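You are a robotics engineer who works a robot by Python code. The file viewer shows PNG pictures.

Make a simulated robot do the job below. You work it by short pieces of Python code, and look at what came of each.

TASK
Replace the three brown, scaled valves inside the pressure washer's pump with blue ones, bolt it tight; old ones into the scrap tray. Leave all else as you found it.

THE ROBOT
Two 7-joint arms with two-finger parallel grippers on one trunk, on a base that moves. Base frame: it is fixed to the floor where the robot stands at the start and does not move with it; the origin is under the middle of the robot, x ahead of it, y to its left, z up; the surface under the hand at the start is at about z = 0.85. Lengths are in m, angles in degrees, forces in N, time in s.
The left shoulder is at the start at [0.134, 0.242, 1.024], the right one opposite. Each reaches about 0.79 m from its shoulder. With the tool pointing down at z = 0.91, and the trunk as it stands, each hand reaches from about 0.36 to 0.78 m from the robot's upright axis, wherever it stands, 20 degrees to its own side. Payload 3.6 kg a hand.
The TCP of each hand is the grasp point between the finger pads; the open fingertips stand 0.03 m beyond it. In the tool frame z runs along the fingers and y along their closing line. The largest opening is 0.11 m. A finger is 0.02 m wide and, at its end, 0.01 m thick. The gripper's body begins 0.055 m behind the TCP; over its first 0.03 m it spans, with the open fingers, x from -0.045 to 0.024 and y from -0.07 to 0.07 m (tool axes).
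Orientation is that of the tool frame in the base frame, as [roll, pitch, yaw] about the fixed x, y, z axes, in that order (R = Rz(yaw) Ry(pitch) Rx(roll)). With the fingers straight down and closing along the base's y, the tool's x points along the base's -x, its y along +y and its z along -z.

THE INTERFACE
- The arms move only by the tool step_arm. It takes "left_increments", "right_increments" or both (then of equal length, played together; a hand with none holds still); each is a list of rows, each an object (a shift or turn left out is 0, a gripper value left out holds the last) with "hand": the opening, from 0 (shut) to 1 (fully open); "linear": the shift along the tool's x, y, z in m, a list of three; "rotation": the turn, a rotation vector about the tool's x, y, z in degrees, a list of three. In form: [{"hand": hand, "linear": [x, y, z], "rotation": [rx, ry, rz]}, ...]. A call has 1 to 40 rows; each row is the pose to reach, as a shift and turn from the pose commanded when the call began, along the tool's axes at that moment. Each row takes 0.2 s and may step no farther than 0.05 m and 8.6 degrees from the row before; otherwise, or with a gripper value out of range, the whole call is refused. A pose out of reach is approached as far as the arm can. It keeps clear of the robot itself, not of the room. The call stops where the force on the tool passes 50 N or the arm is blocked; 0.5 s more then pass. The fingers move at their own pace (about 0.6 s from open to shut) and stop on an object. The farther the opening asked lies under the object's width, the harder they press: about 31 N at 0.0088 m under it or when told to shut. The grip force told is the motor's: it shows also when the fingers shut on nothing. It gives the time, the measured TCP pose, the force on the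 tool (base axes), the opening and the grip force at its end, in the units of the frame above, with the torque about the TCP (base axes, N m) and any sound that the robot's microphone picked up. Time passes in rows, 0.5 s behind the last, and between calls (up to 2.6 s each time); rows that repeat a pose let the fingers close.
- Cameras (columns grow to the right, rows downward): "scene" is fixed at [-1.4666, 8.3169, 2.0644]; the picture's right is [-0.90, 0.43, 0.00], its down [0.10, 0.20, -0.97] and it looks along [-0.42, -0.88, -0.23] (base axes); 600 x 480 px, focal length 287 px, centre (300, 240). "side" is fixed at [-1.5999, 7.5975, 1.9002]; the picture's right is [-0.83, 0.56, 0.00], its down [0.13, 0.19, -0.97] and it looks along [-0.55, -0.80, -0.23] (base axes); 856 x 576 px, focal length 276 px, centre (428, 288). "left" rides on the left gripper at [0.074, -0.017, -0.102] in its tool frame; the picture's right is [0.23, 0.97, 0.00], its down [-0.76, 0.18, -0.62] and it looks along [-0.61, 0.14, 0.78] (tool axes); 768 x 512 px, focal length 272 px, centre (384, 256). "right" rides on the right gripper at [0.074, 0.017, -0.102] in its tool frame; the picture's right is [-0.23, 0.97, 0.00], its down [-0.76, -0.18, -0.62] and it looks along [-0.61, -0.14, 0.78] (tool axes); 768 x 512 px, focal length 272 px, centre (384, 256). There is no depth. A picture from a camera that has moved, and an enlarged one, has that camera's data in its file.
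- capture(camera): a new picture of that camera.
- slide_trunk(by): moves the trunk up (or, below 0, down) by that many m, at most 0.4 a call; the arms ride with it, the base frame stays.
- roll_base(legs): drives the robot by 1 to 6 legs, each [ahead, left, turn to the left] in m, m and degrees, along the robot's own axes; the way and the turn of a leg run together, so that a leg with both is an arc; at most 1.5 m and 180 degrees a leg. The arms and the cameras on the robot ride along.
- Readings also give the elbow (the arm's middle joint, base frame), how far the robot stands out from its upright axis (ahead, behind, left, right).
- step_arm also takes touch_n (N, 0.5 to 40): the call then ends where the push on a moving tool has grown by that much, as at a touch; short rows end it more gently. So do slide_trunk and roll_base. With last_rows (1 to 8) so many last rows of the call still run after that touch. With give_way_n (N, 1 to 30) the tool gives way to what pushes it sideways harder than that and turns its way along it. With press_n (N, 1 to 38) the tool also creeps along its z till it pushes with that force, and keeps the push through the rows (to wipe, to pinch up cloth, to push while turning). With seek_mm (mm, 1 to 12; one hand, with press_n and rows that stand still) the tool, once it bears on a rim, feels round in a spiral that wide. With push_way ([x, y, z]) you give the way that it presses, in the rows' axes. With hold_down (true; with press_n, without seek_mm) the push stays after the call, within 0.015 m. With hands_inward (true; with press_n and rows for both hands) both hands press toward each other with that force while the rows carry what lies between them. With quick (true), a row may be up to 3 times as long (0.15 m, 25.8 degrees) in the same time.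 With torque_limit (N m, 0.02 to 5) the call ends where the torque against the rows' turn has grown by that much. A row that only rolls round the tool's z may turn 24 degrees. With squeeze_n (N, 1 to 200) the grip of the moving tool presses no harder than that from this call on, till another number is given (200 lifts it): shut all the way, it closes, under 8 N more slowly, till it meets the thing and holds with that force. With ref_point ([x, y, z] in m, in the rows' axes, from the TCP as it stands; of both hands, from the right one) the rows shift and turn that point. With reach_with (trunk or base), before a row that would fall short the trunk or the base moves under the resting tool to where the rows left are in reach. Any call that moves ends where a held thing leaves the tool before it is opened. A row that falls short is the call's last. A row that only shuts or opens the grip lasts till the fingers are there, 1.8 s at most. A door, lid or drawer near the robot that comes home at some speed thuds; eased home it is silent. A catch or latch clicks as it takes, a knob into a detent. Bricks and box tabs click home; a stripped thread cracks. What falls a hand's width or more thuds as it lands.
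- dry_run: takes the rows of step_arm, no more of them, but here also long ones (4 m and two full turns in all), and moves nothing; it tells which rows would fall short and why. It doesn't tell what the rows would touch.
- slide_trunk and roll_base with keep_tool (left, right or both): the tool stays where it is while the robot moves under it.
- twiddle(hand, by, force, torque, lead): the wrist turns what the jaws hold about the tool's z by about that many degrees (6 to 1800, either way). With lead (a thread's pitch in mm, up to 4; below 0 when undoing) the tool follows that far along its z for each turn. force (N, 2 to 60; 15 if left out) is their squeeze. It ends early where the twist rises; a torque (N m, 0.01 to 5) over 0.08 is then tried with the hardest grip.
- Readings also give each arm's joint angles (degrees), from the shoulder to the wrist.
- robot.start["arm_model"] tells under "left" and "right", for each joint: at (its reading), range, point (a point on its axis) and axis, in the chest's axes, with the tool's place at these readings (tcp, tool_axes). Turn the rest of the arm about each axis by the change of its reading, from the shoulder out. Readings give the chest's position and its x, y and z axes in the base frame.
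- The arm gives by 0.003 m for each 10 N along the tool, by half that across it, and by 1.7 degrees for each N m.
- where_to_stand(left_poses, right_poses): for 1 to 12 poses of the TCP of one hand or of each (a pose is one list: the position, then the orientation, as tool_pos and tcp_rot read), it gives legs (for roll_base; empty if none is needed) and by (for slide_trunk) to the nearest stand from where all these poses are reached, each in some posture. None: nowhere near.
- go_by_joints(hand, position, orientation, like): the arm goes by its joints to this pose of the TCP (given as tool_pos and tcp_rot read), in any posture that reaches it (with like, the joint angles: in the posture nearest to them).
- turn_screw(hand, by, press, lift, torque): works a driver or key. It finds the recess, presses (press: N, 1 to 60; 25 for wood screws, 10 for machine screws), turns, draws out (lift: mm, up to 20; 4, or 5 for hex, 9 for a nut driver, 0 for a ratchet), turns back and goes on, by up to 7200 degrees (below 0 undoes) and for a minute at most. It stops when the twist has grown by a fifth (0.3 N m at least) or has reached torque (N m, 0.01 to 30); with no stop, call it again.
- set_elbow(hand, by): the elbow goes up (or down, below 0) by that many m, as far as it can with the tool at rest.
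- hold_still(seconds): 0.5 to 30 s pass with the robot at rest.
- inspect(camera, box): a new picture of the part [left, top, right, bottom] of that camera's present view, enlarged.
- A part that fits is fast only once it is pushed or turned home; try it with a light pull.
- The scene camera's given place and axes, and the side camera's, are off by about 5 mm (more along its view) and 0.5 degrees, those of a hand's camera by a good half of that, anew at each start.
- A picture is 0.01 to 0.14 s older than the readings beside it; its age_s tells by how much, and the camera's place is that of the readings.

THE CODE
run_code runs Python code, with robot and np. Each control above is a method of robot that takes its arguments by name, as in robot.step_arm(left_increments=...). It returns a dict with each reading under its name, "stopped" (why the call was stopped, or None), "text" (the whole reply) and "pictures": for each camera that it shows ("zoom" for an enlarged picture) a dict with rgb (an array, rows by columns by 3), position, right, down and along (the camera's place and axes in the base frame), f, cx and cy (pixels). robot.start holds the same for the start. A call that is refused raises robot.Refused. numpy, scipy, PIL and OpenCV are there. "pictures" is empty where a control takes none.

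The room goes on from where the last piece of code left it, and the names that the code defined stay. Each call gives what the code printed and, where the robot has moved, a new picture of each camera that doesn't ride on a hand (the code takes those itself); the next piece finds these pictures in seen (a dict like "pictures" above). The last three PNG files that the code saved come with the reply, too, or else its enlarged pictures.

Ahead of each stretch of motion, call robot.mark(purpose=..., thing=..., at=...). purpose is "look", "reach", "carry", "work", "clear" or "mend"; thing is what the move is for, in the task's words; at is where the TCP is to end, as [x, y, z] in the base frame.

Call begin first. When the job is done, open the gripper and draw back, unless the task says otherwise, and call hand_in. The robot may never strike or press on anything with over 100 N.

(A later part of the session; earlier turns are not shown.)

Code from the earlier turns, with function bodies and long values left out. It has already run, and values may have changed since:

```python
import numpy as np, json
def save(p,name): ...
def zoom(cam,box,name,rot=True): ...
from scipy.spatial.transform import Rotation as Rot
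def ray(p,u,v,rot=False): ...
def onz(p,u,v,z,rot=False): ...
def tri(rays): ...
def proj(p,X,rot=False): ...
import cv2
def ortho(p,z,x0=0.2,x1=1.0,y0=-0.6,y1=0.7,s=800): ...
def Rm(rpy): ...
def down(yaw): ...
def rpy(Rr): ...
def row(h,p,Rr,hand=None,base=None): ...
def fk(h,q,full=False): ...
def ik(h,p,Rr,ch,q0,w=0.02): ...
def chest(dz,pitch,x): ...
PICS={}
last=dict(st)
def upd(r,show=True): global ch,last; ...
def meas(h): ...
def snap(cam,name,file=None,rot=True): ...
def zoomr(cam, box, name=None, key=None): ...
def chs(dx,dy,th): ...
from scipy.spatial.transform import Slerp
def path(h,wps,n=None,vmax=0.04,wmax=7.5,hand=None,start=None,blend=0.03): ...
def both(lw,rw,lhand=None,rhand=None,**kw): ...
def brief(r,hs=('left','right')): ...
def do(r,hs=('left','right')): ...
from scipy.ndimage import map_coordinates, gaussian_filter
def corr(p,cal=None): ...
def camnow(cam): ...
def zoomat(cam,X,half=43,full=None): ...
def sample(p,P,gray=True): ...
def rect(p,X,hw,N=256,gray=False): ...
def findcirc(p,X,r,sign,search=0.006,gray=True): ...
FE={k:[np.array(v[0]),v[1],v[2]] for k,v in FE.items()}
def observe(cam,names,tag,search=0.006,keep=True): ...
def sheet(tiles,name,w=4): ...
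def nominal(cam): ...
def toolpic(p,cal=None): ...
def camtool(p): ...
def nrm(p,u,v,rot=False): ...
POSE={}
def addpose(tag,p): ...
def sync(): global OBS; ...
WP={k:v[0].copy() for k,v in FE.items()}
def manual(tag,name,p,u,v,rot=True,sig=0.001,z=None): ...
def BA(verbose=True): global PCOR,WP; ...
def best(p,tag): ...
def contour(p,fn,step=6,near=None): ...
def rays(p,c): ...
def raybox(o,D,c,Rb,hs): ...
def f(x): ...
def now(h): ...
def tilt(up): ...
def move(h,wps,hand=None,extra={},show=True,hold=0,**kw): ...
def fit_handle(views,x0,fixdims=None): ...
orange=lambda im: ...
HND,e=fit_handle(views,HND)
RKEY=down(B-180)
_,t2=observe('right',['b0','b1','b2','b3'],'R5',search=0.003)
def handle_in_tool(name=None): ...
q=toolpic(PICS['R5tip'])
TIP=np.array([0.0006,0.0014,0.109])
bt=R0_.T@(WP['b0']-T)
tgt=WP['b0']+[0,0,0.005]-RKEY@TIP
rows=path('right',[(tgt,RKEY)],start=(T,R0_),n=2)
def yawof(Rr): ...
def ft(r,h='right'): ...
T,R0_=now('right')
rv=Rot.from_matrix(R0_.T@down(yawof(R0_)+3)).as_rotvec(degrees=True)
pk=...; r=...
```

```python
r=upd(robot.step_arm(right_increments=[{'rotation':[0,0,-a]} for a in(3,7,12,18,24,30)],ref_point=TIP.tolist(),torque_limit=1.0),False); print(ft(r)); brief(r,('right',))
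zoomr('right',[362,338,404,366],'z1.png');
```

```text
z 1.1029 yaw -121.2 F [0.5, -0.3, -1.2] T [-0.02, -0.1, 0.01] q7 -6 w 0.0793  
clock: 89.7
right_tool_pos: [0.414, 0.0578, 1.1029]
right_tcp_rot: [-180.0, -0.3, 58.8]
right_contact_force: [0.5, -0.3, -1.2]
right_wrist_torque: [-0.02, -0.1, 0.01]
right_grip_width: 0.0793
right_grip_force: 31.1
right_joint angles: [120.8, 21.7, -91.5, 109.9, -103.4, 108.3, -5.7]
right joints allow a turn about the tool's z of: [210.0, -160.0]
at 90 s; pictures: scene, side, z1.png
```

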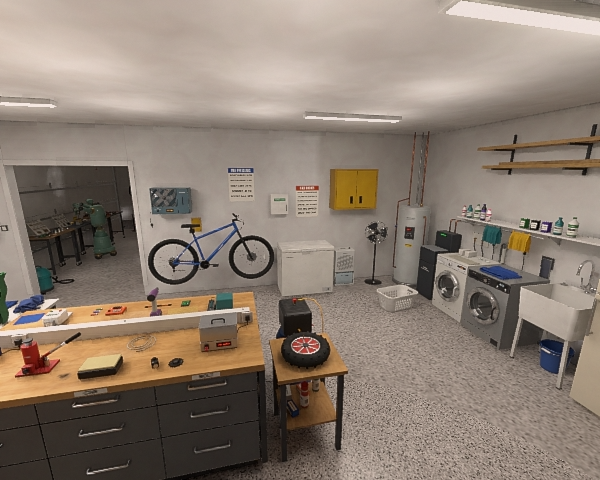

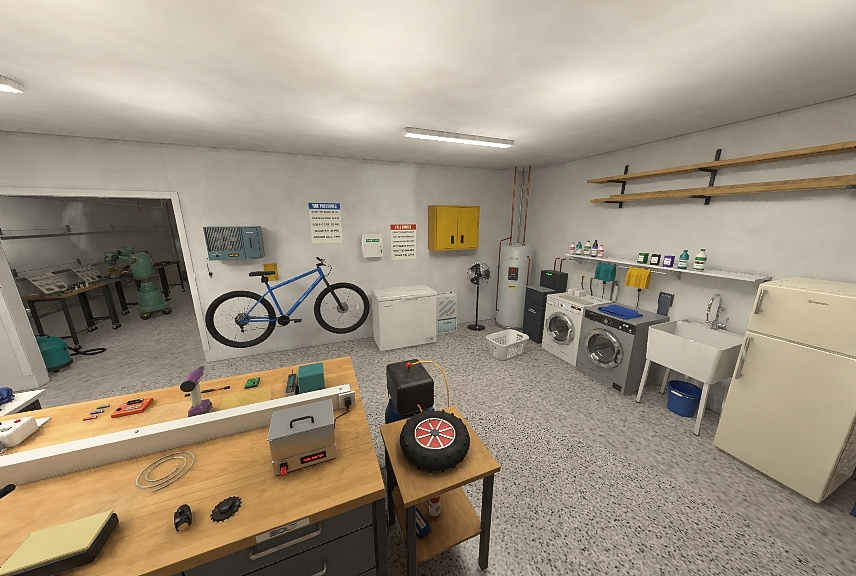

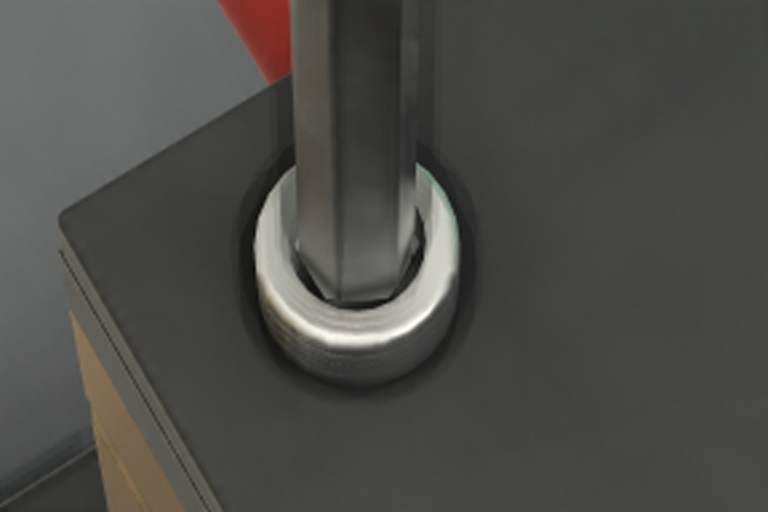

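```python
def hexang(pc,c,tile=None):
    """corner angle (mod 60, about base z from +x) of the socket around centre c"""
    th=np.radians(np.arange(0,360,1.0)); best_=[]
    rs=np.linspace(0.0021,0.0036,40)
    P=c+np.stack([np.cos(th)[:,None]*rs,np.sin(th)[:,None]*rs,0*th[:,None]*rs],-1)
    P[...,2]-=0.0003
    v=gaussian_filter(sample(pc,P),(1,1)); g=np.abs(np.gradient(v,axis=1))
    sc=np.zeros((60,9))
    for a in range(60):
        for j,af in enumerate(np.linspace(0.0024,0.0028,9)):
            rr=af/np.cos(np.radians((np.degrees(th)-a)%60-30))
            sc[a,j]=map_coordinates(g,[np.arange(360),(rr-rs[0])/(rs[1]-rs[0])],order=1,mode='nearest').mean()
    a,j=np.unravel_index(sc.argmax(),sc.shape); return a,np.linspace(0.0024,0.0028,9)[j],sc.max()/sc.mean()
def sockets(cam,names,file='z1.png'):
    full=camnow(cam); tiles=[]; out={}
    for n in names:
        p=zoomat(cam,FE[n][0],half=20,full=full)
        if p is None: continue
        pc=corr(p); c,rr_,res,sc=findcirc(pc,FE[n][0],0.0049,1,0.003)
        a,af,q=hexang(pc,c); out[n]=(a,c); print(n,c,'corner',a,'af',af*2e3,'q %.2f'%q,'r %.2f'%(rr_*1e3))
        im=np.ascontiguousarray(rect(pc,c,0.007,256).astype(np.uint8))
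        for k in range(6):
            an=np.radians(a+60*k); cv2.circle(im,(int(128-np.sin(an)*0.0038/0.007*128),int(128-np.cos(an)*0.0038/0.007*128)),2,(255,0,0),-1)
        cv2.putText(im,n,(3,14),0,0.5,(0,255,255),1); tiles.append(im)
    sheet(tiles,file,3); return out
S1=sockets('right',['b1','b2','b3']); S2=sockets('left',['b2','b3'],'z2.png')
snap('right','R7','z3.png');
```

```text
b1 [0.3814 0.0665 0.998 ] corner 48 af 5.2 q 2.03 r 4.85
b2 [0.4047 0.1739 0.998 ] corner 47 af 5.2 q 2.36 r 4.84
b2 [0.4028 0.1732 0.998 ] corner 46 af 5.2 q 1.62 r 4.89
b3 [0.438  0.1655 0.998 ] corner 53 af 5.1 q 1.41 r 4.88
at 90 s; pictures: z1.png, z2.png, z3.png
```

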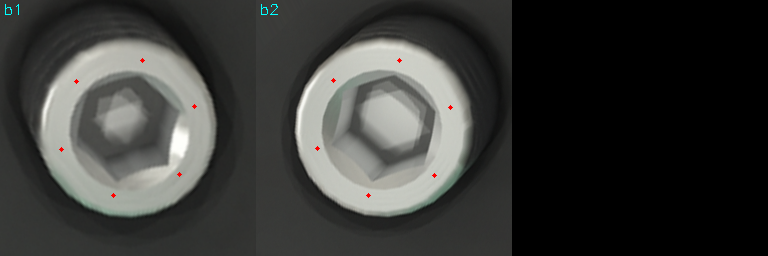

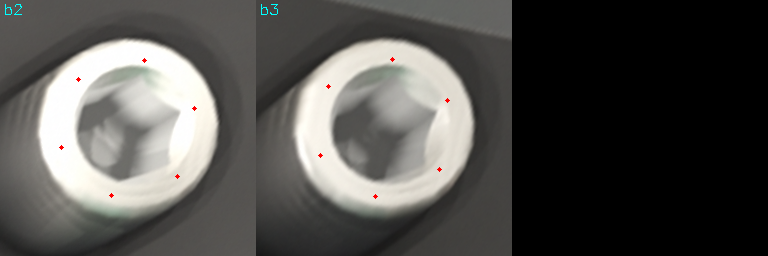

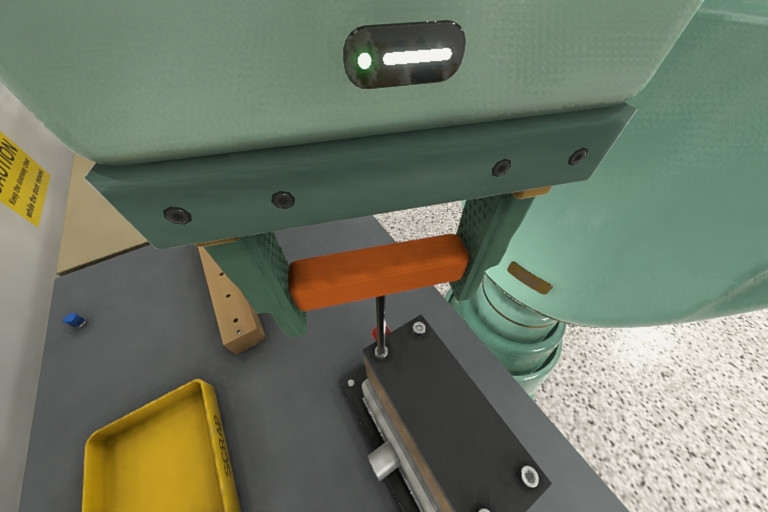

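```python
def placed(p,pose):
    T,Rt=pose; q=toolpic(p); q['position']=T+Rt@q['position']
    for k in('right','down','along'): q[k]=Rt@q[k]
    return q
def see(cam,X,r,sign,pose=None,search=0.004,gray=True,half=30):
    pose=pose or now(cam); p=zoomat(cam,X,half=half); pc=placed(p,pose)
    c,rr_,res,sc=findcirc(pc,X,r,sign,search,gray)
    im=np.ascontiguousarray(rect(pc,c,2.5*r,256).astype(np.uint8)); cv2.circle(im,(128,128),int(round(rr_/(5*r)*255)),(255,0,0),1)
    return c,rr_,res,im
pose=now('right'); c,rr_,res,im0=see('right',WP['b0'],0.0049,1,pose)
bt=pose[1].T@(c-pose[0]); print('seated bolt in tool',bt,rr_,res)
TIP=np.array([bt[0],bt[1],0.1085])
def hover_key(n,yaw,gap=0.005,lift=0.012,z=None,vmax=0.03):
    T,R0_=now('right'); Rr=down(yaw); top=WP[n].copy()
    if z is not None: top[2]=z
    tgt=top+[0,0,gap]-Rr@TIP
    up=T+[0,0,lift]
    mid=np.r_[tgt[:2],max(up[2],tgt[2])+0.001]
    return move('right',[(up,R0_),(mid,Rr),(tgt,Rr)],vmax=vmax,blend=0.004,show=False)
robot.mark(purpose='carry',thing='hex key to cover bolt 2',at=(WP['b1']+[0,0,0.1135]).tolist())
rows_first=None
T,R0_=pose; Rr=down(-162.3); tgt=WP['b1']+[0,0,0.005]-Rr@TIP
def cat(*parts):
    out=[]
    for p_ in parts: out+=p_
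    return out
def lift_then(h,pose,dz,wps,nl=2,hand=None,**kw):
    """straight up by dz in nl rows, then on through wps"""
    T,R0_=pose; up=T+np.array([0,0,dz])
    a=[row(h,T+np.array([0,0,dz*(k+1)/nl]),R0_,hand,base=pose) for k in range(nl)]
    b=path(h,wps,start=(up,R0_),hand=hand,**kw); sh=R0_.T@(up-T)
    for r_ in b: r_['linear']=(np.array(r_['linear'])+sh).tolist()
    return a+b
rows=lift_then('right',pose,0.010,[(0.5*(T+tgt)+[0,0,0.008],Slerp([0,1],Rot.from_matrix([R0_,Rr]))(0.5).as_matrix()),(tgt,Rr)],vmax=0.02)
r=upd(robot.step_arm(right_increments=rows),False); print(ft(r))
pose=now('right'); c,rr_,res,im1=see('right',WP['b1'],0.0049,1,pose)
tip=pose[0]+pose[1]@TIP; print('tip',tip,'bolt',c,'err mm',(c-tip)*1e3,rpy(pose[1]))
sheet([im0,im1],'z1.png',2); zoomr('right',[347,330,419,378],'z2.png');
```

```text
seated bolt in tool [0.0009 0.0011 0.1053] 0.004878002480774982 0.057753953798885156
z 1.1112 yaw -162.5 F [0.1, 0.2, 0.1] T [0.01, -0.01, 0.05] q7 41 w 0.0793  
tip [0.3784 0.0658 1.0034] bolt [0.3804 0.0657 0.998 ] err mm [ 1.9778 -0.1229 -5.4069] [179.74863810983317, 0.31065819637310726, 17.56876912214567]
at 92 s; pictures: scene, side, z1.png, z2.png
```

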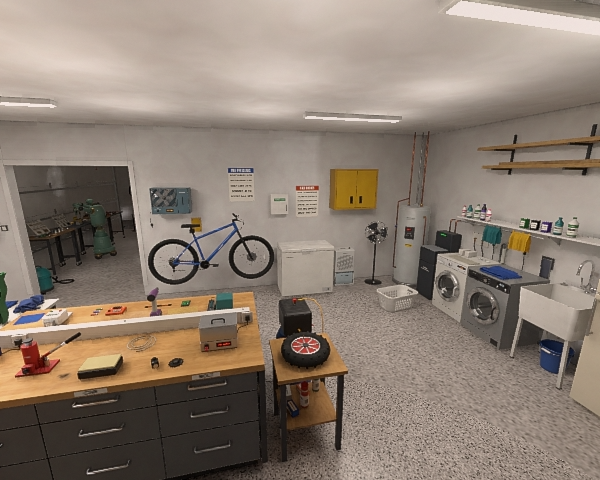

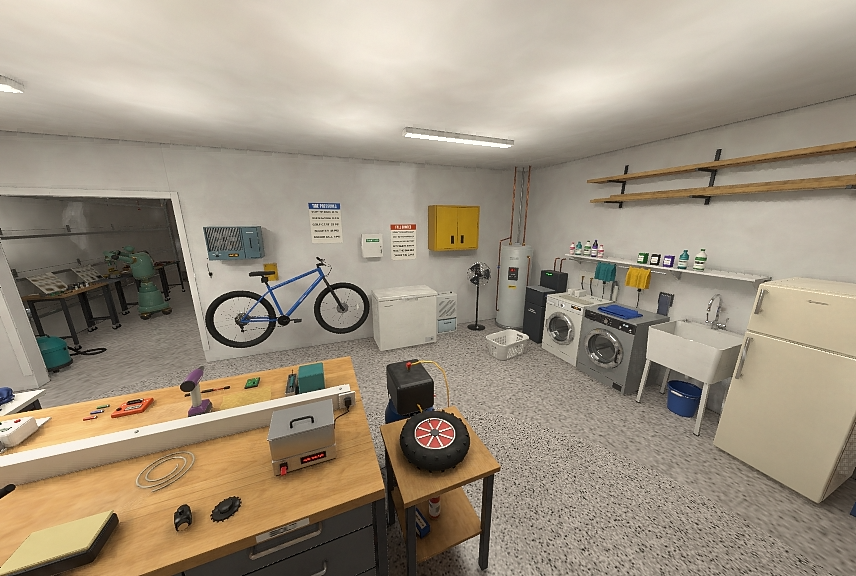

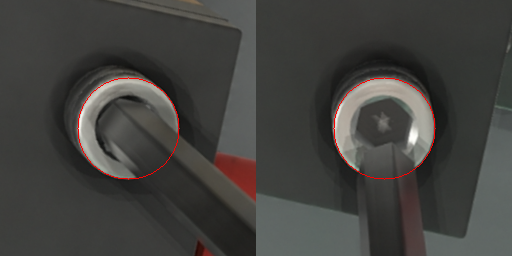

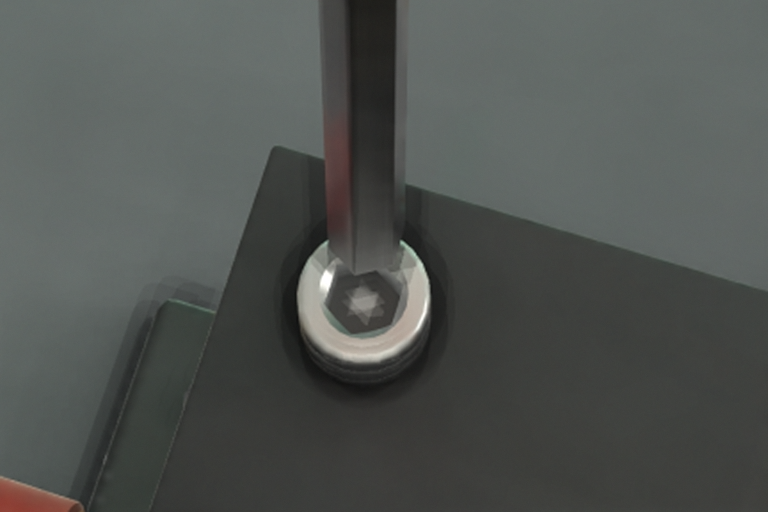

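```python
def insert_rows(h,pose,err,dz,first=0.002):
    T,R0_=pose; e=np.r_[err[:2],0]
    zs=[first*0.5,first,first+0.0005]+list(np.arange(first+0.003,dz,0.003))+[dz]
    return [row(h,T+e*min(1,(k+1)/2)-[0,0,z],R0_,base=pose) for k,z in enumerate(zs)]
robot.mark(purpose='work',thing='undo cover bolt 2 with the hex key',at=(WP['b1']+[0,0,0.105]).tolist())
r=upd(robot.step_arm(right_increments=insert_rows('right',pose,c-tip,0.0105),touch_n=3),False); print(ft(r))
pose=now('right'); print('tip',pose[0]+pose[1]@TIP)
zoomr('right',[347,330,419,378],'z1.png')
if (pose[0]+pose[1]@TIP)[2]<0.9962:
    pk=0
    for i in range(14):
        r=upd(robot.step_arm(right_increments=[{'rotation':[0,0,-3]}],ref_point=TIP.tolist()),False); print(ft(r))
        tz=-r['right_wrist_torque'][2]
        if tz>2.2 or (pk>0.12 and tz<pk-0.08) or np.hypot(*r['right_contact_force'][:2])>8: break
        pk=max(pk,tz)
    zoomr('right',[347,330,419,378],'z2.png');
```

```text
z 1.1080 yaw -162.4 F [-0.1, 0.3, -0.2] T [-0.03, 0.01, -0.01] q7 41 w 0.0793 stopped in row 6 (right hand): the force on the tool changed by as much as was asked; the commanded pose now lies on the row's line, as far along as the tool got 
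tip [0.3815 0.0667 0.9989]
at 94 s; pictures: scene, side, z1.png
```

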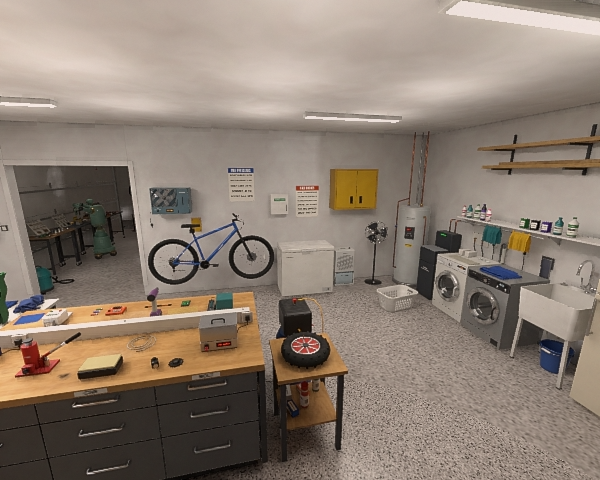

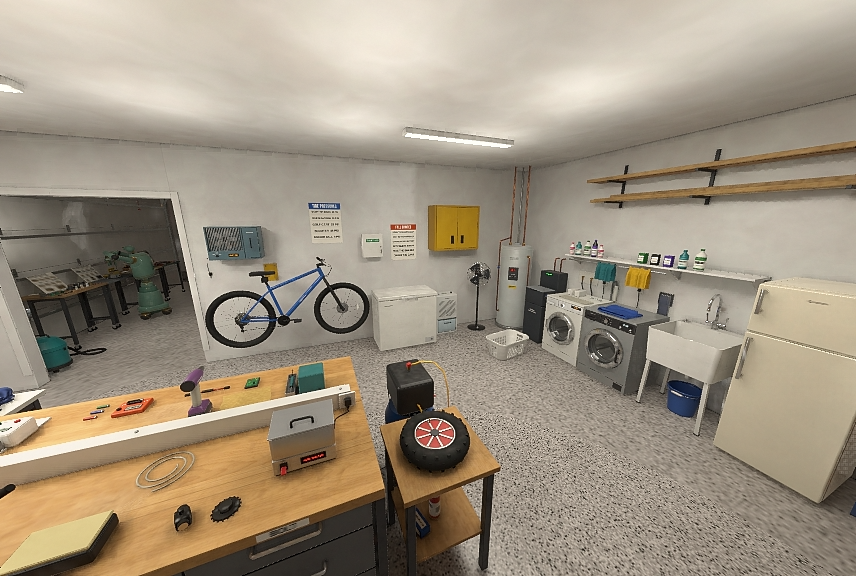

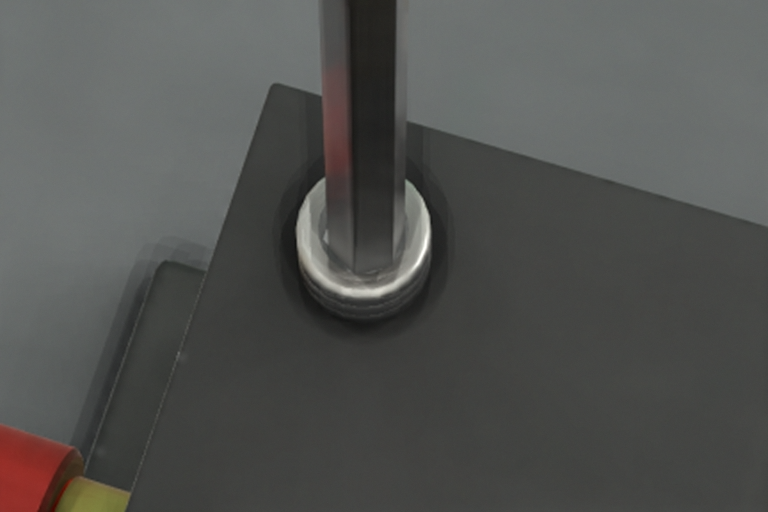

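```python
pose=now('right'); c,rr_,res,im1=see('right',WP['b1'],0.0049,1,pose); tip=pose[0]+pose[1]@TIP; print('err mm',(c-tip)*1e3)
e=pose[1].T@np.r_[(c-tip)[:2],0]
r=upd(robot.step_arm(right_increments=[{'linear':e.tolist()}]*2,press_n=6,seek_mm=2),False); print(ft(r)); brief(r,('right',))
pose=now('right'); print('tip',pose[0]+pose[1]@TIP)
zoomr('right',[347,330,419,378],'z1.png');
```

```text
err mm [-1.1768 -0.3324 -0.9028]
z 1.1035 yaw -163.0 F [0.4, 0.3, 5.9] T [0.13, -0.09, 0.03] q7 43 w 0.0793  
clock: 111.0
right_tool_pos: [0.3809, 0.0644, 1.1035]
right_tcp_rot: [-180.0, -0.1, 17.0]
right_contact_force: [0.4, 0.3, 5.9]
right_mean force: [0.08, 0.01, 5.54]
right_wrist_torque: [0.13, -0.09, 0.03]
right_grip_width: 0.0793
right_grip_force: 30.7
right_joint angles: [118.8, 20.4, -87.2, 115.3, -104.7, 110.4, 42.7]
right joints allow a turn about the tool's z of: [160.0, -210.0]
the right tool went since the first touch: [-0.0002, -0.0007, 0.0]
tip [0.3809 0.0647 0.9946]
at 111 s; pictures: scene, side, z1.png
```

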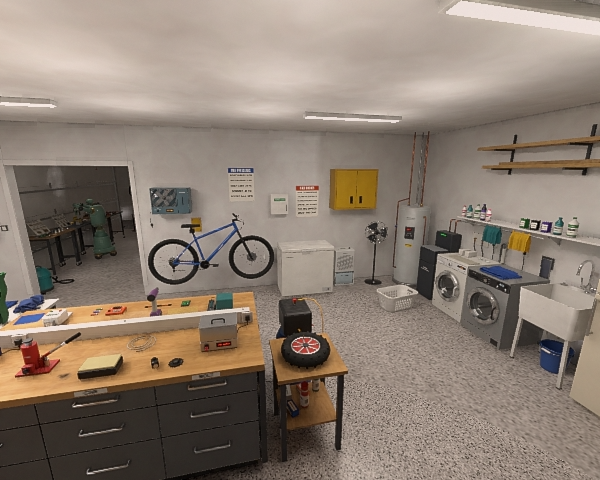

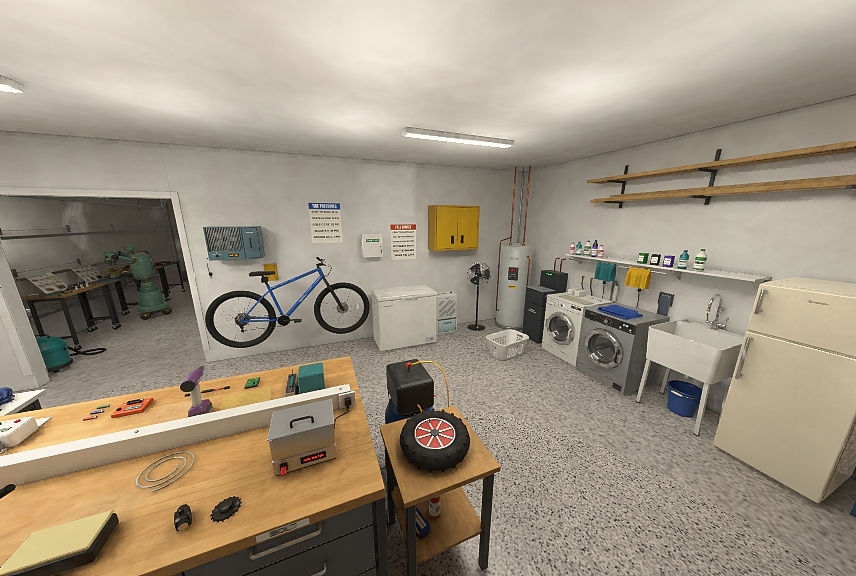

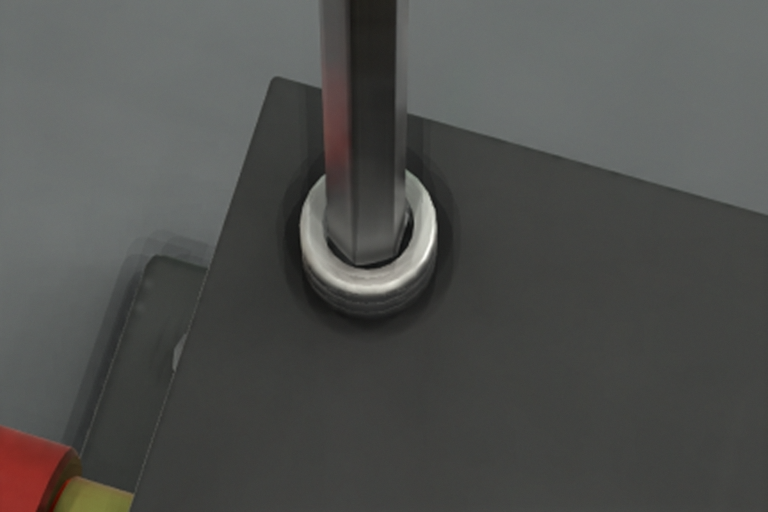

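```python
pk=0
for i in range(14):
    r=upd(robot.step_arm(right_increments=[{'rotation':[0,0,-(7 if i==0 else 3)]}],ref_point=TIP.tolist()),False); print(ft(r))
    tz=-r['right_wrist_torque'][2]
    if tz>2.2 or (pk>0.15 and tz<pk-0.1) or np.hypot(*r['right_contact_force'][:2])>8: break
    pk=max(pk,tz)
zoomr('right',[347,330,419,378],'z2.png');
```

```text
z 1.1036 yaw -155.3 F [1.6, 2.5, 6.3] T [0.22, -0.16, -0.05] q7 36 w 0.0793  
z 1.1036 yaw -152.4 F [0.5, 1.2, 6.9] T [0.04, -0.11, -0.04] q7 32 w 0.0793  
z 1.1036 yaw -149.7 F [1.2, 1.9, 7.5] T [0.16, -0.19, -0.05] q7 30 w 0.0793  
z 1.1036 yaw -146.9 F [2.3, -0.4, 6.9] T [0.09, -0.2, -0.1] q7 27 w 0.0793  
z 1.1028 yaw -143.7 F [2.9, 1.7, 7.0] T [0.15, -0.28, -0.06] q7 24 w 0.0793  
z 1.1028 yaw -140.9 F [1.9, 0.7, 5.6] T [0.18, -0.16, -0.08] q7 21 w 0.0793  
z 1.1028 yaw -137.7 F [1.3, 2.0, 5.5] T [0.23, -0.18, -0.01] q7 18 w 0.0793  
z 1.1024 yaw -134.8 F [1.1, 2.1, 6.3] T [0.22, -0.1, 0.03] q7 15 w 0.0793  
z 1.1024 yaw -131.4 F [1.8, 1.6, 5.3] T [0.18, -0.13, 0.0] q7 12 w 0.0793  
z 1.1045 yaw -128.4 F [2.2, 1.9, 5.7] T [0.19, -0.14, -0.02] q7 9 w 0.0793  
z 1.1045 yaw -125.5 F [2.4, -0.6, 6.0] T [0.01, -0.24, -0.01] q7 6 w 0.0793  
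z 1.1033 yaw -122.5 F [1.8, 1.0, 6.7] T [0.02, -0.23, 0.02] q7 3 w 0.0793  
z 1.1028 yaw -119.6 F [1.3, 1.4, 6.0] T [0.15, -0.16, -0.03] q7 0 w 0.0793  
z 1.1028 yaw -116.7 F [1.1, 2.0, 5.9] T [0.22, -0.2, -0.03] q7 -3 w 0.0793
at 118 s; pictures: scene, side, z2.png
```

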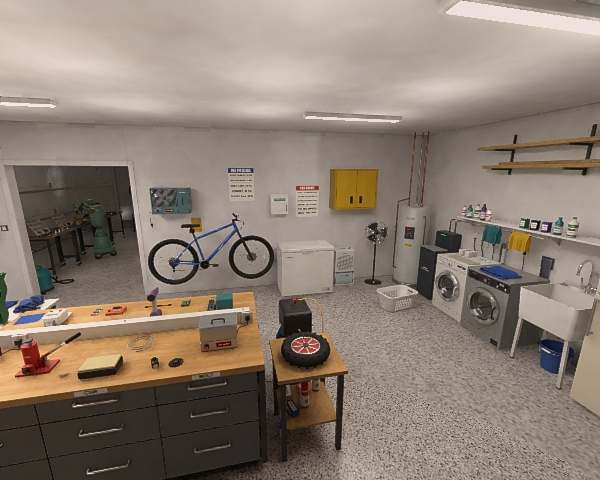

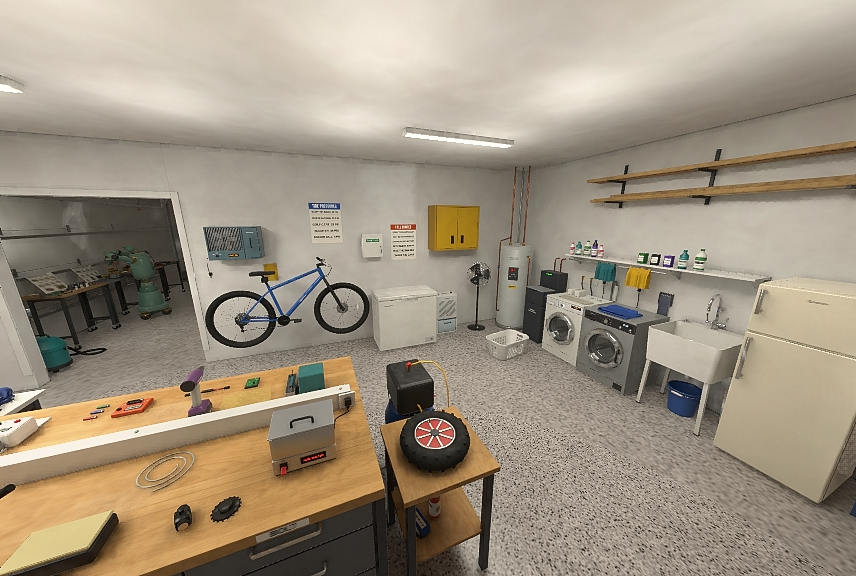

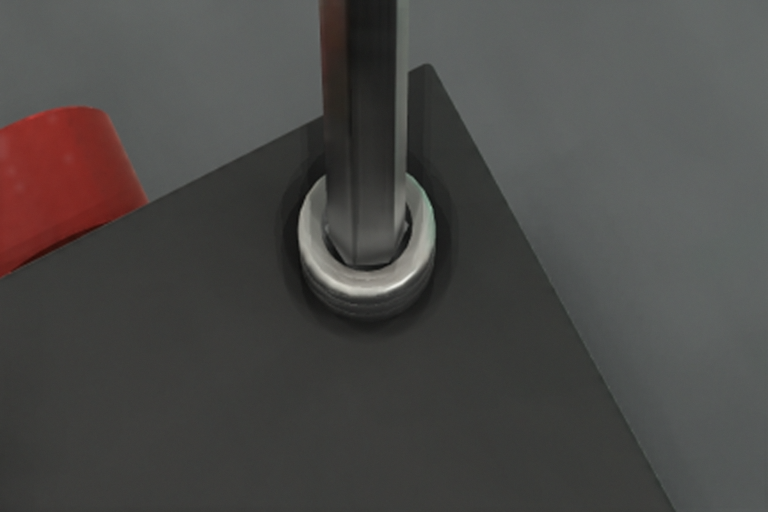

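```python
def cmdpose(h):
    T,Rt=now(h); F=np.array(last.get(h+'_mean force') or last[h+'_contact_force'],float); M=np.array(last[h+'_wrist_torque'],float)
    if np.linalg.norm(F)<1.8: F=F*0
    if np.linalg.norm(M)<0.08: M=M*0
    Ft=Rt.T@F
    return T-Rt@(Ft*np.array([0.00015,0.00015,0.0003])),Rot.from_rotvec(-1.7*M,degrees=True).as_matrix()@Rt
def mid(R0_,R1,t=0.5): return Slerp([0,1],Rot.from_matrix([R0_,R1]))(t).as_matrix()
def key_to(n,yaw,gap=0.004):
    pose=cmdpose('right'); T,R0_=pose; Rr=down(yaw); tgt=WP[n]+[0,0,gap]-Rr@TIP
    rows=lift_then('right',pose,0.012,[(0.5*(T+tgt)+[0,0,0.009],mid(R0_,Rr)),(tgt,Rr)],vmax=0.025)
    r=upd(robot.step_arm(right_increments=rows),False); print(ft(r))
def key_in(n,file=None):
    pose=now('right'); c,rr_,res,im=see('right',WP[n],0.0049,1,pose); tip=pose[0]+pose[1]@TIP
    print('err mm',(c-tip)*1e3,'r',round(rr_*1e3,2),round(res,2)); assert np.hypot(*(c-tip)[:2])<0.004
    r=upd(robot.step_arm(right_increments=insert_rows('right',pose,c-tip,tip[2]-c[2]+0.0055,first=0.0012),touch_n=6),False); print(ft(r))
    pose=now('right'); tip=pose[0]+pose[1]@TIP; print('tip depth mm',(WP[n][2]-tip[2])*1e3)
    if file: zoomr('right',[347,330,419,378],file)
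    return WP[n][2]-tip[2]
def key_turn(by,step=10,**kw):
    n=max(2,int(np.ceil(abs(by)/step))); 
    r=upd(robot.step_arm(right_increments=[{'rotation':[0,0,by*(k+1)/n]} for k in range(n)],ref_point=TIP.tolist(),**kw),False); print(ft(r)); return r
TIP[2]=0.109
robot.mark(purpose='carry',thing='hex key to cover bolt 3',at=(WP['b2']+[0,0,0.113]).tolist())
key_to('b2',-162.3)
robot.mark(purpose='work',thing='undo cover bolt 3 with the hex key',at=(WP['b2']+[0,0,0.105]).tolist())
d=key_in('b2','z1.png')
if d>0.0022:
    key_turn(-55,step=8,torque_limit=1.5); zoomr('right',[347,330,419,378],'z2.png')
snap('left','L6','z3.png');
```

```text
z 1.1102 yaw -162.0 F [0.2, 0.0, -0.4] T [0.01, 0.0, 0.01] q7 39 w 0.0793  
err mm [ 0.8956  0.7708 -3.3174] r 4.89 0.02
z 1.1032 yaw -161.9 F [-0.2, -0.1, -1.0] T [-0.04, 0.01, 0.02] q7 39 w 0.0793 stopped in row 6 (right hand): the force on the tool changed by as much as was asked; the commanded pose now lies on the row's line, as far along as the tool got 
tip depth mm 3.55284145991952
z 1.1026 yaw -106.7 F [2.1, -1.9, -1.9] T [-0.24, -0.19, -0.02] q7 -15 w 0.0793
at 124 s; pictures: scene, side, z1.png, z2.png, z3.png
```

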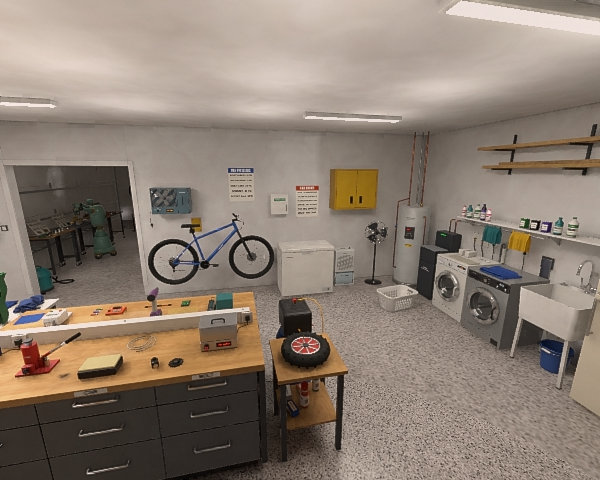

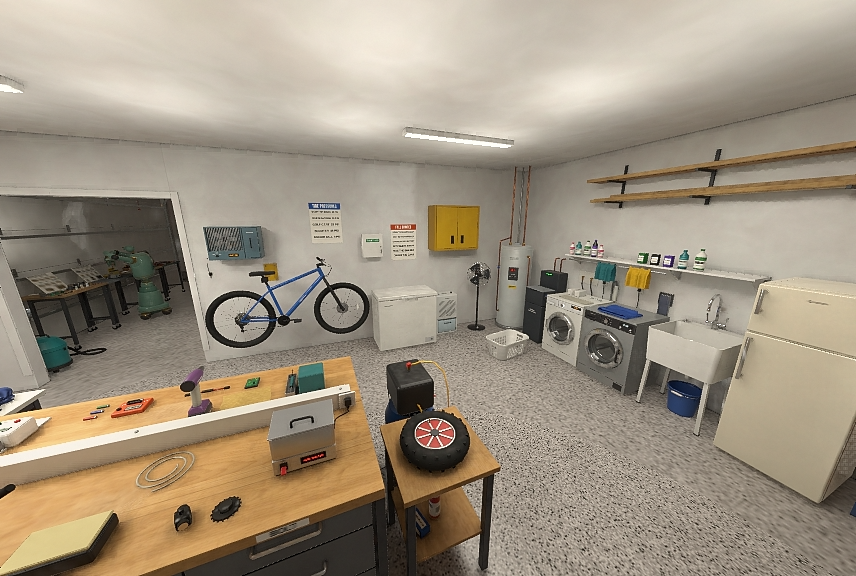

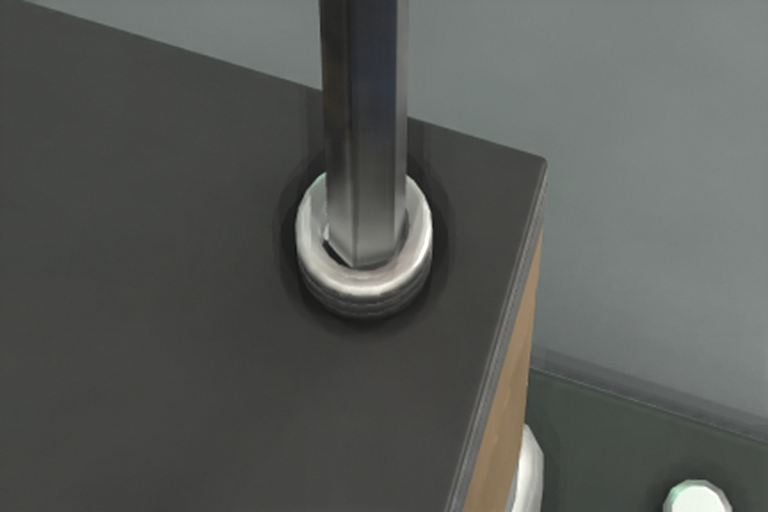

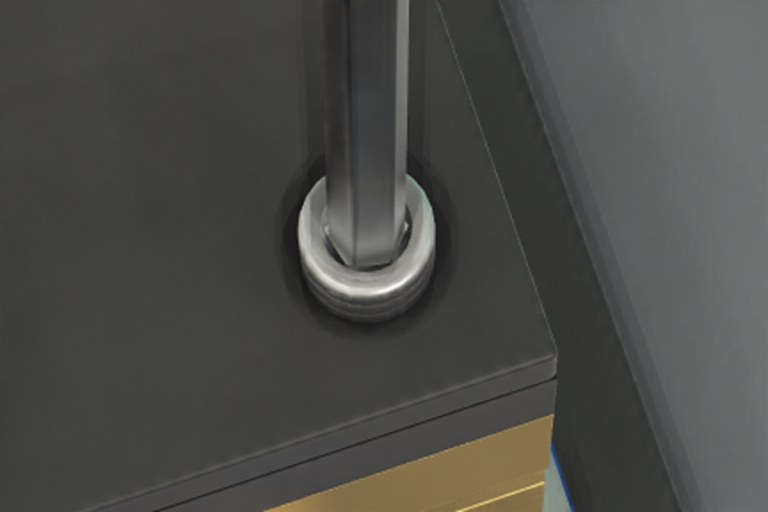

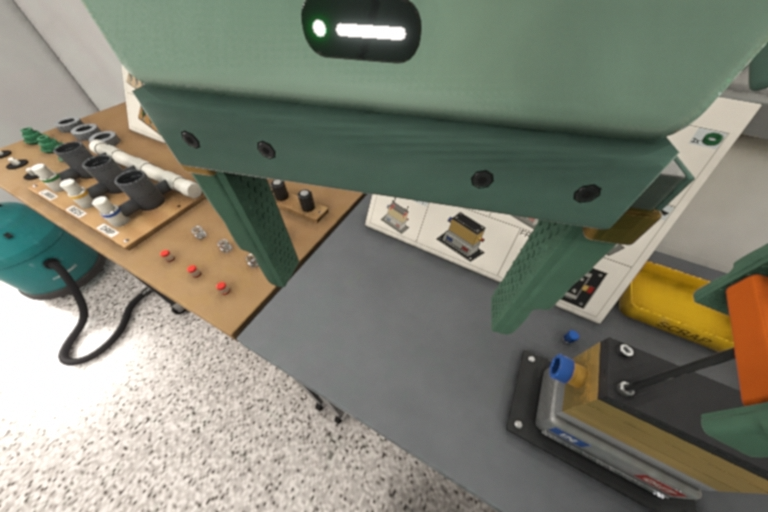

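```python
robot.mark(purpose='carry',thing='hex key to cover bolt 4',at=(WP['b3']+[0,0,0.113]).tolist())
key_to('b3',-162.3)
robot.mark(purpose='work',thing='undo cover bolt 4 with the hex key',at=(WP['b3']+[0,0,0.105]).tolist())
d=key_in('b3','z1.png')
if d>0.0022:
    key_turn(-55,step=8,torque_limit=1.5); zoomr('right',[347,330,419,378],'z2.png')
    WP['kh']=np.array([0.4540,-0.3133,0.885])
    pose=cmdpose('right'); T,R0_=pose; tgt=WP['kh']+[0,0,0.008]-RKEY@TIP
    robot.mark(purpose='carry',thing='hex key back to the rack',at=tgt.tolist())
    rows=lift_then('right',pose,0.016,[((0.45,0.0,1.125),mid(R0_,RKEY,0.4)),(tgt+[0,0.01,0.04],RKEY),(tgt,RKEY)],vmax=0.04)
    r=upd(robot.step_arm(right_increments=rows),False); print(ft(r))
    zoomr('right',[347,330,419,378],'z3.png')
```

```text
z 1.1132 yaw -162.8 F [0.2, 0.5, -0.6] T [0.0, 0.0, -0.01] q7 33 w 0.0793  
err mm [ 0.2635  0.028  -5.1094] r 4.88 0.02
z 1.1036 yaw -162.7 F [1.1, -0.1, 3.2] T [0.09, -0.08, -0.01] q7 34 w 0.0793  
tip depth mm 3.208328508341851
z 1.1034 yaw -107.9 F [0.0, 0.2, 3.9] T [0.08, -0.04, -0.01] q7 -20 w 0.0793  
z 1.0045 yaw 168.0 F [-0.6, 0.5, -0.3] T [-0.02, 0.0, 0.0] q7 10 w 0.0793
at 134 s; pictures: scene, side, z1.png, z2.png, z3.png
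```

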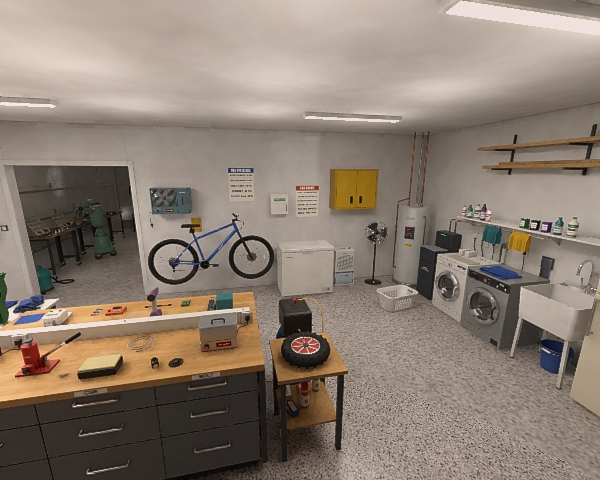

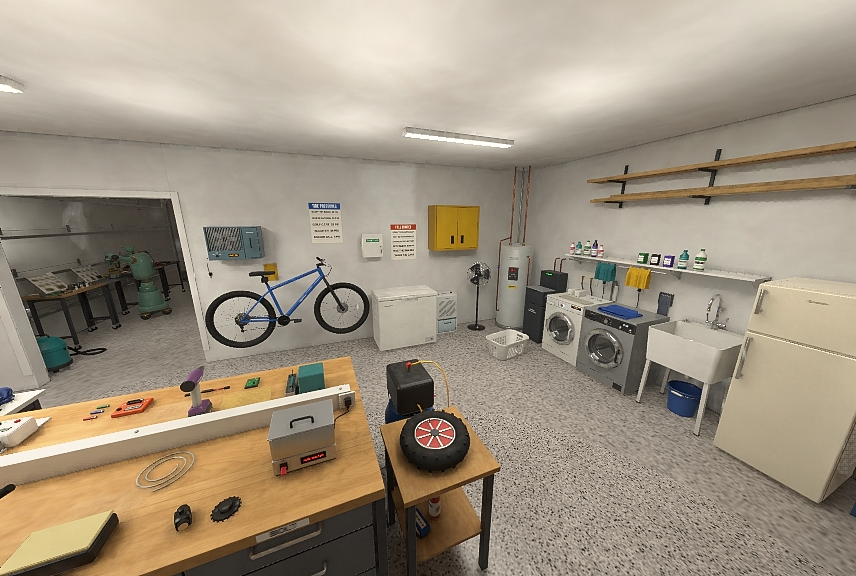

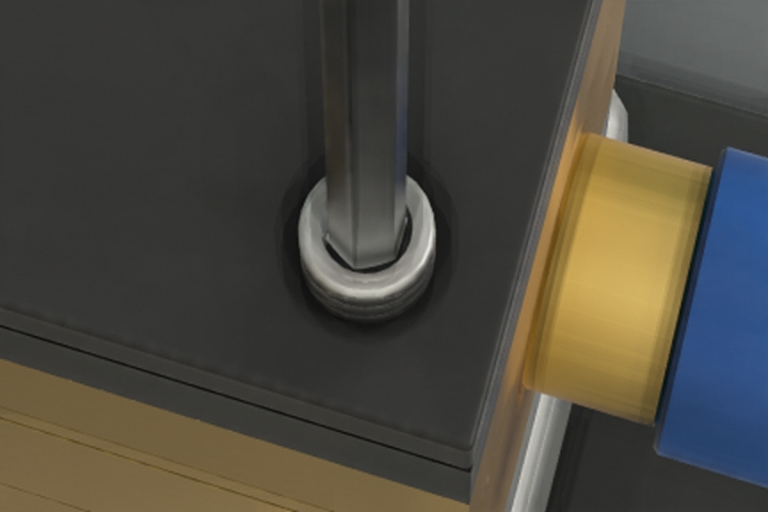

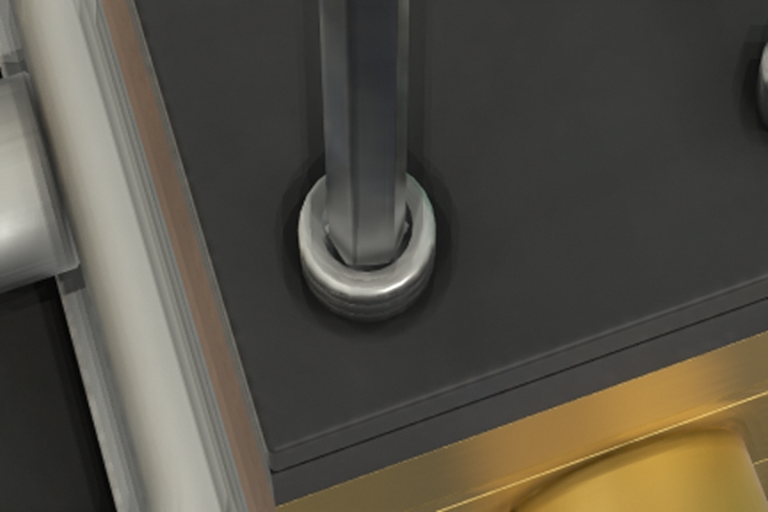

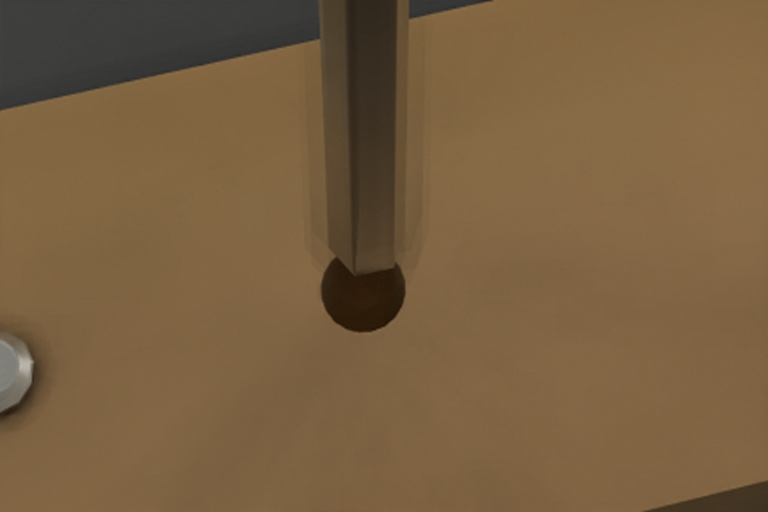

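```python
pose=now('right'); c,rr_,res,im=see('right',WP['kh'],0.0032,-1,pose); tip=pose[0]+pose[1]@TIP
print(c,'err mm',(c-tip)*1e3,'r',round(rr_*1e3,2),round(res,2)); sheet([im],'z1.png',1)
T,R0_=pose; e=np.r_[(c-tip)[:2],0]; dz=T[2]-0.9585
zs=[0.002,0.005,0.008,0.012,0.02,0.028,0.036,dz-0.004,dz]
rows=[row('right',T+e*min(1,(k+1)/2)-[0,0,z],R0_,base=pose) for k,z in enumerate(zs)]
r=upd(robot.step_arm(right_increments=rows,touch_n=6),False); print(ft(r))
zoomr('right',[270,235,490,382],'z2.png');
```

```text
[ 0.4534 -0.3144  0.885 ] err mm [ -0.3355  -0.3169 -10.3206] r 3.17 0.02
z 0.9940 yaw 168.1 F [0.5, 0.1, -0.6] T [0.0, -0.05, 0.02] q7 11 w 0.0793 stopped in row 5 (right hand): the force on the tool changed by as much as was asked; the commanded pose now lies on the row's line, as far along as the tool got
at 136 s; pictures: scene, side, z1.png, z2.png
```

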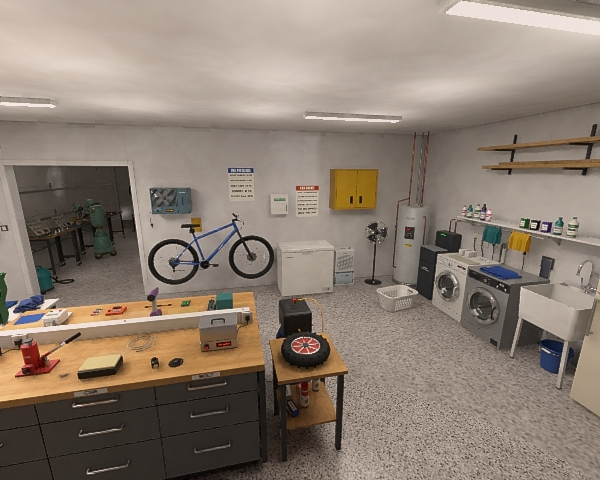

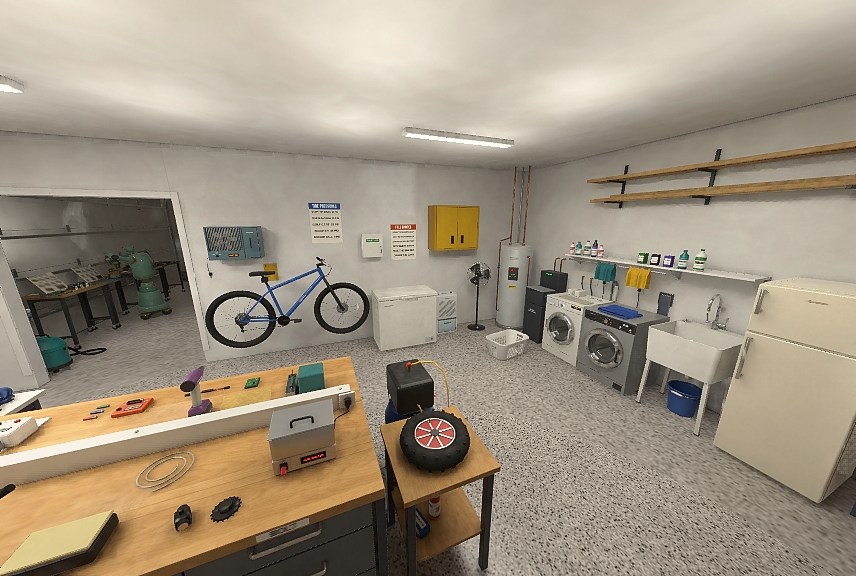

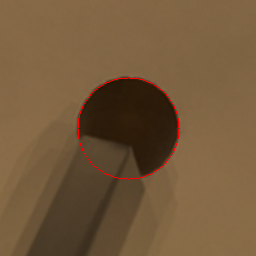

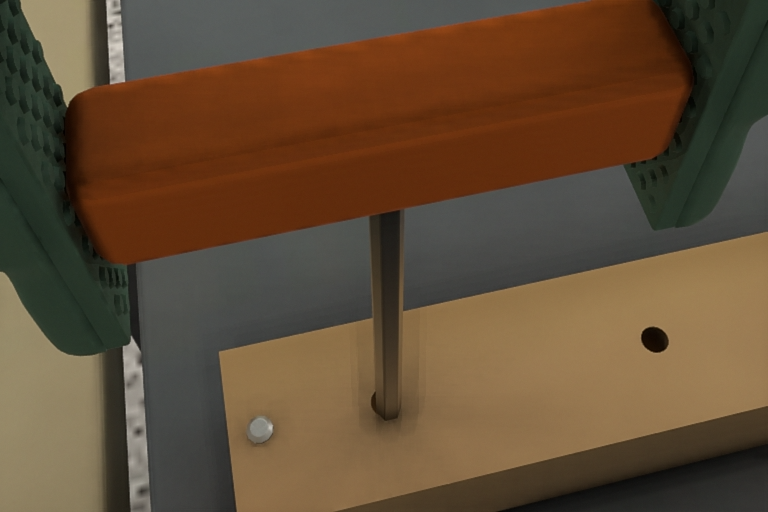

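```python
pose=now('right'); tip=pose[0]+pose[1]@TIP
c,rr_,res,im=see('right',np.r_[WP['kh'][:2],0.885],0.0032,-1,pose); print(c,(c-tip)*1e3,rr_,res)
c3,rr_,res,im3=see('right',WP['h3'],0.0032,-1,pose); d=(WP['h3']-WP['h0'])/0.126
print('h3',c3,c3-WP['h3'],'tip',tip,(WP['kh']-WP['h3'])@d, (c3+d*0.0640-tip)*1e3)
sheet([im,im3],'z1.png',2); zoomr('right',[362,338,404,366],'z2.png');
print(rpy(pose[1]),last['right_tool_pos'],camtool(camnow('right'))[0])
```

```text
[ 0.4559 -0.3132  0.885 ] [-0.3853 -0.0451  0.3419] 0.003064525539320871 0.21192610068673595
h3 [ 0.4678 -0.2506  0.8851] [0.0002 0.0001 0.    ] tip [ 0.4563 -0.3131  0.8847] 0.06405678503766059 [-2.1224 -0.0432  0.4539]
[179.63903293326265, -0.18274977849136087, -11.950814648522053] [0.456, -0.3116, 0.994] [ 0.4548 -0.3106  0.9933]
at 136 s; pictures: z1.png, z2.png
```

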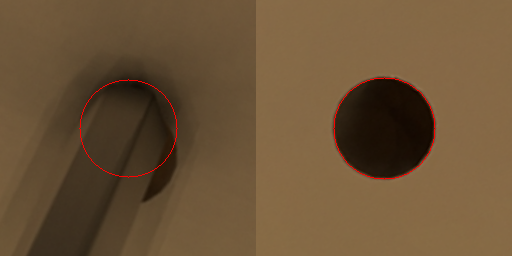

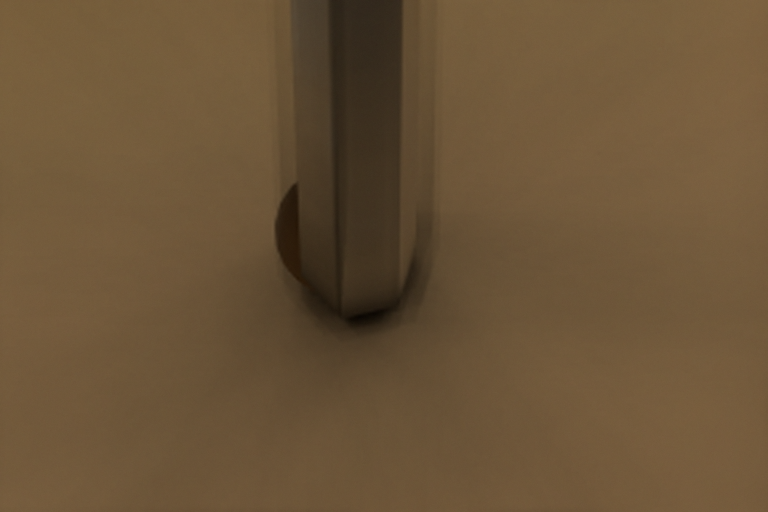

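```python
e=pose[1].T@np.array([-0.0023,-0.0002,0])
rows=[{'linear':(e*min(1,(k+1)/4)).tolist()} for k in range(14)]
r=upd(robot.step_arm(right_increments=rows,press_n=3),False); print(ft(r)); brief(r,('right',))
zoomr('right',[270,235,490,382],'z2.png');
```

```text
z 0.9873 yaw 167.9 F [0.9, 1.0, -0.8] T [0.07, -0.12, -0.02] q7 11 w 0.0793  
clock: 138.9
right_tool_pos: [0.4519, -0.3134, 0.9873]
right_tcp_rot: [180.0, -0.3, -12.1]
right_contact_force: [0.9, 1.0, -0.8]
right_mean force: [0.72, 0.62, 0.23]
right_wrist_torque: [0.07, -0.12, -0.02]
right_grip_width: 0.0793
right_grip_force: 31.2
right_joint angles: [118.1, 77.0, -111.0, 109.8, -119.8, 104.1, 11.4]
right joints allow a turn about the tool's z of: [160.0, -180.0]
at 139 s; pictures: scene, side, z2.png
```

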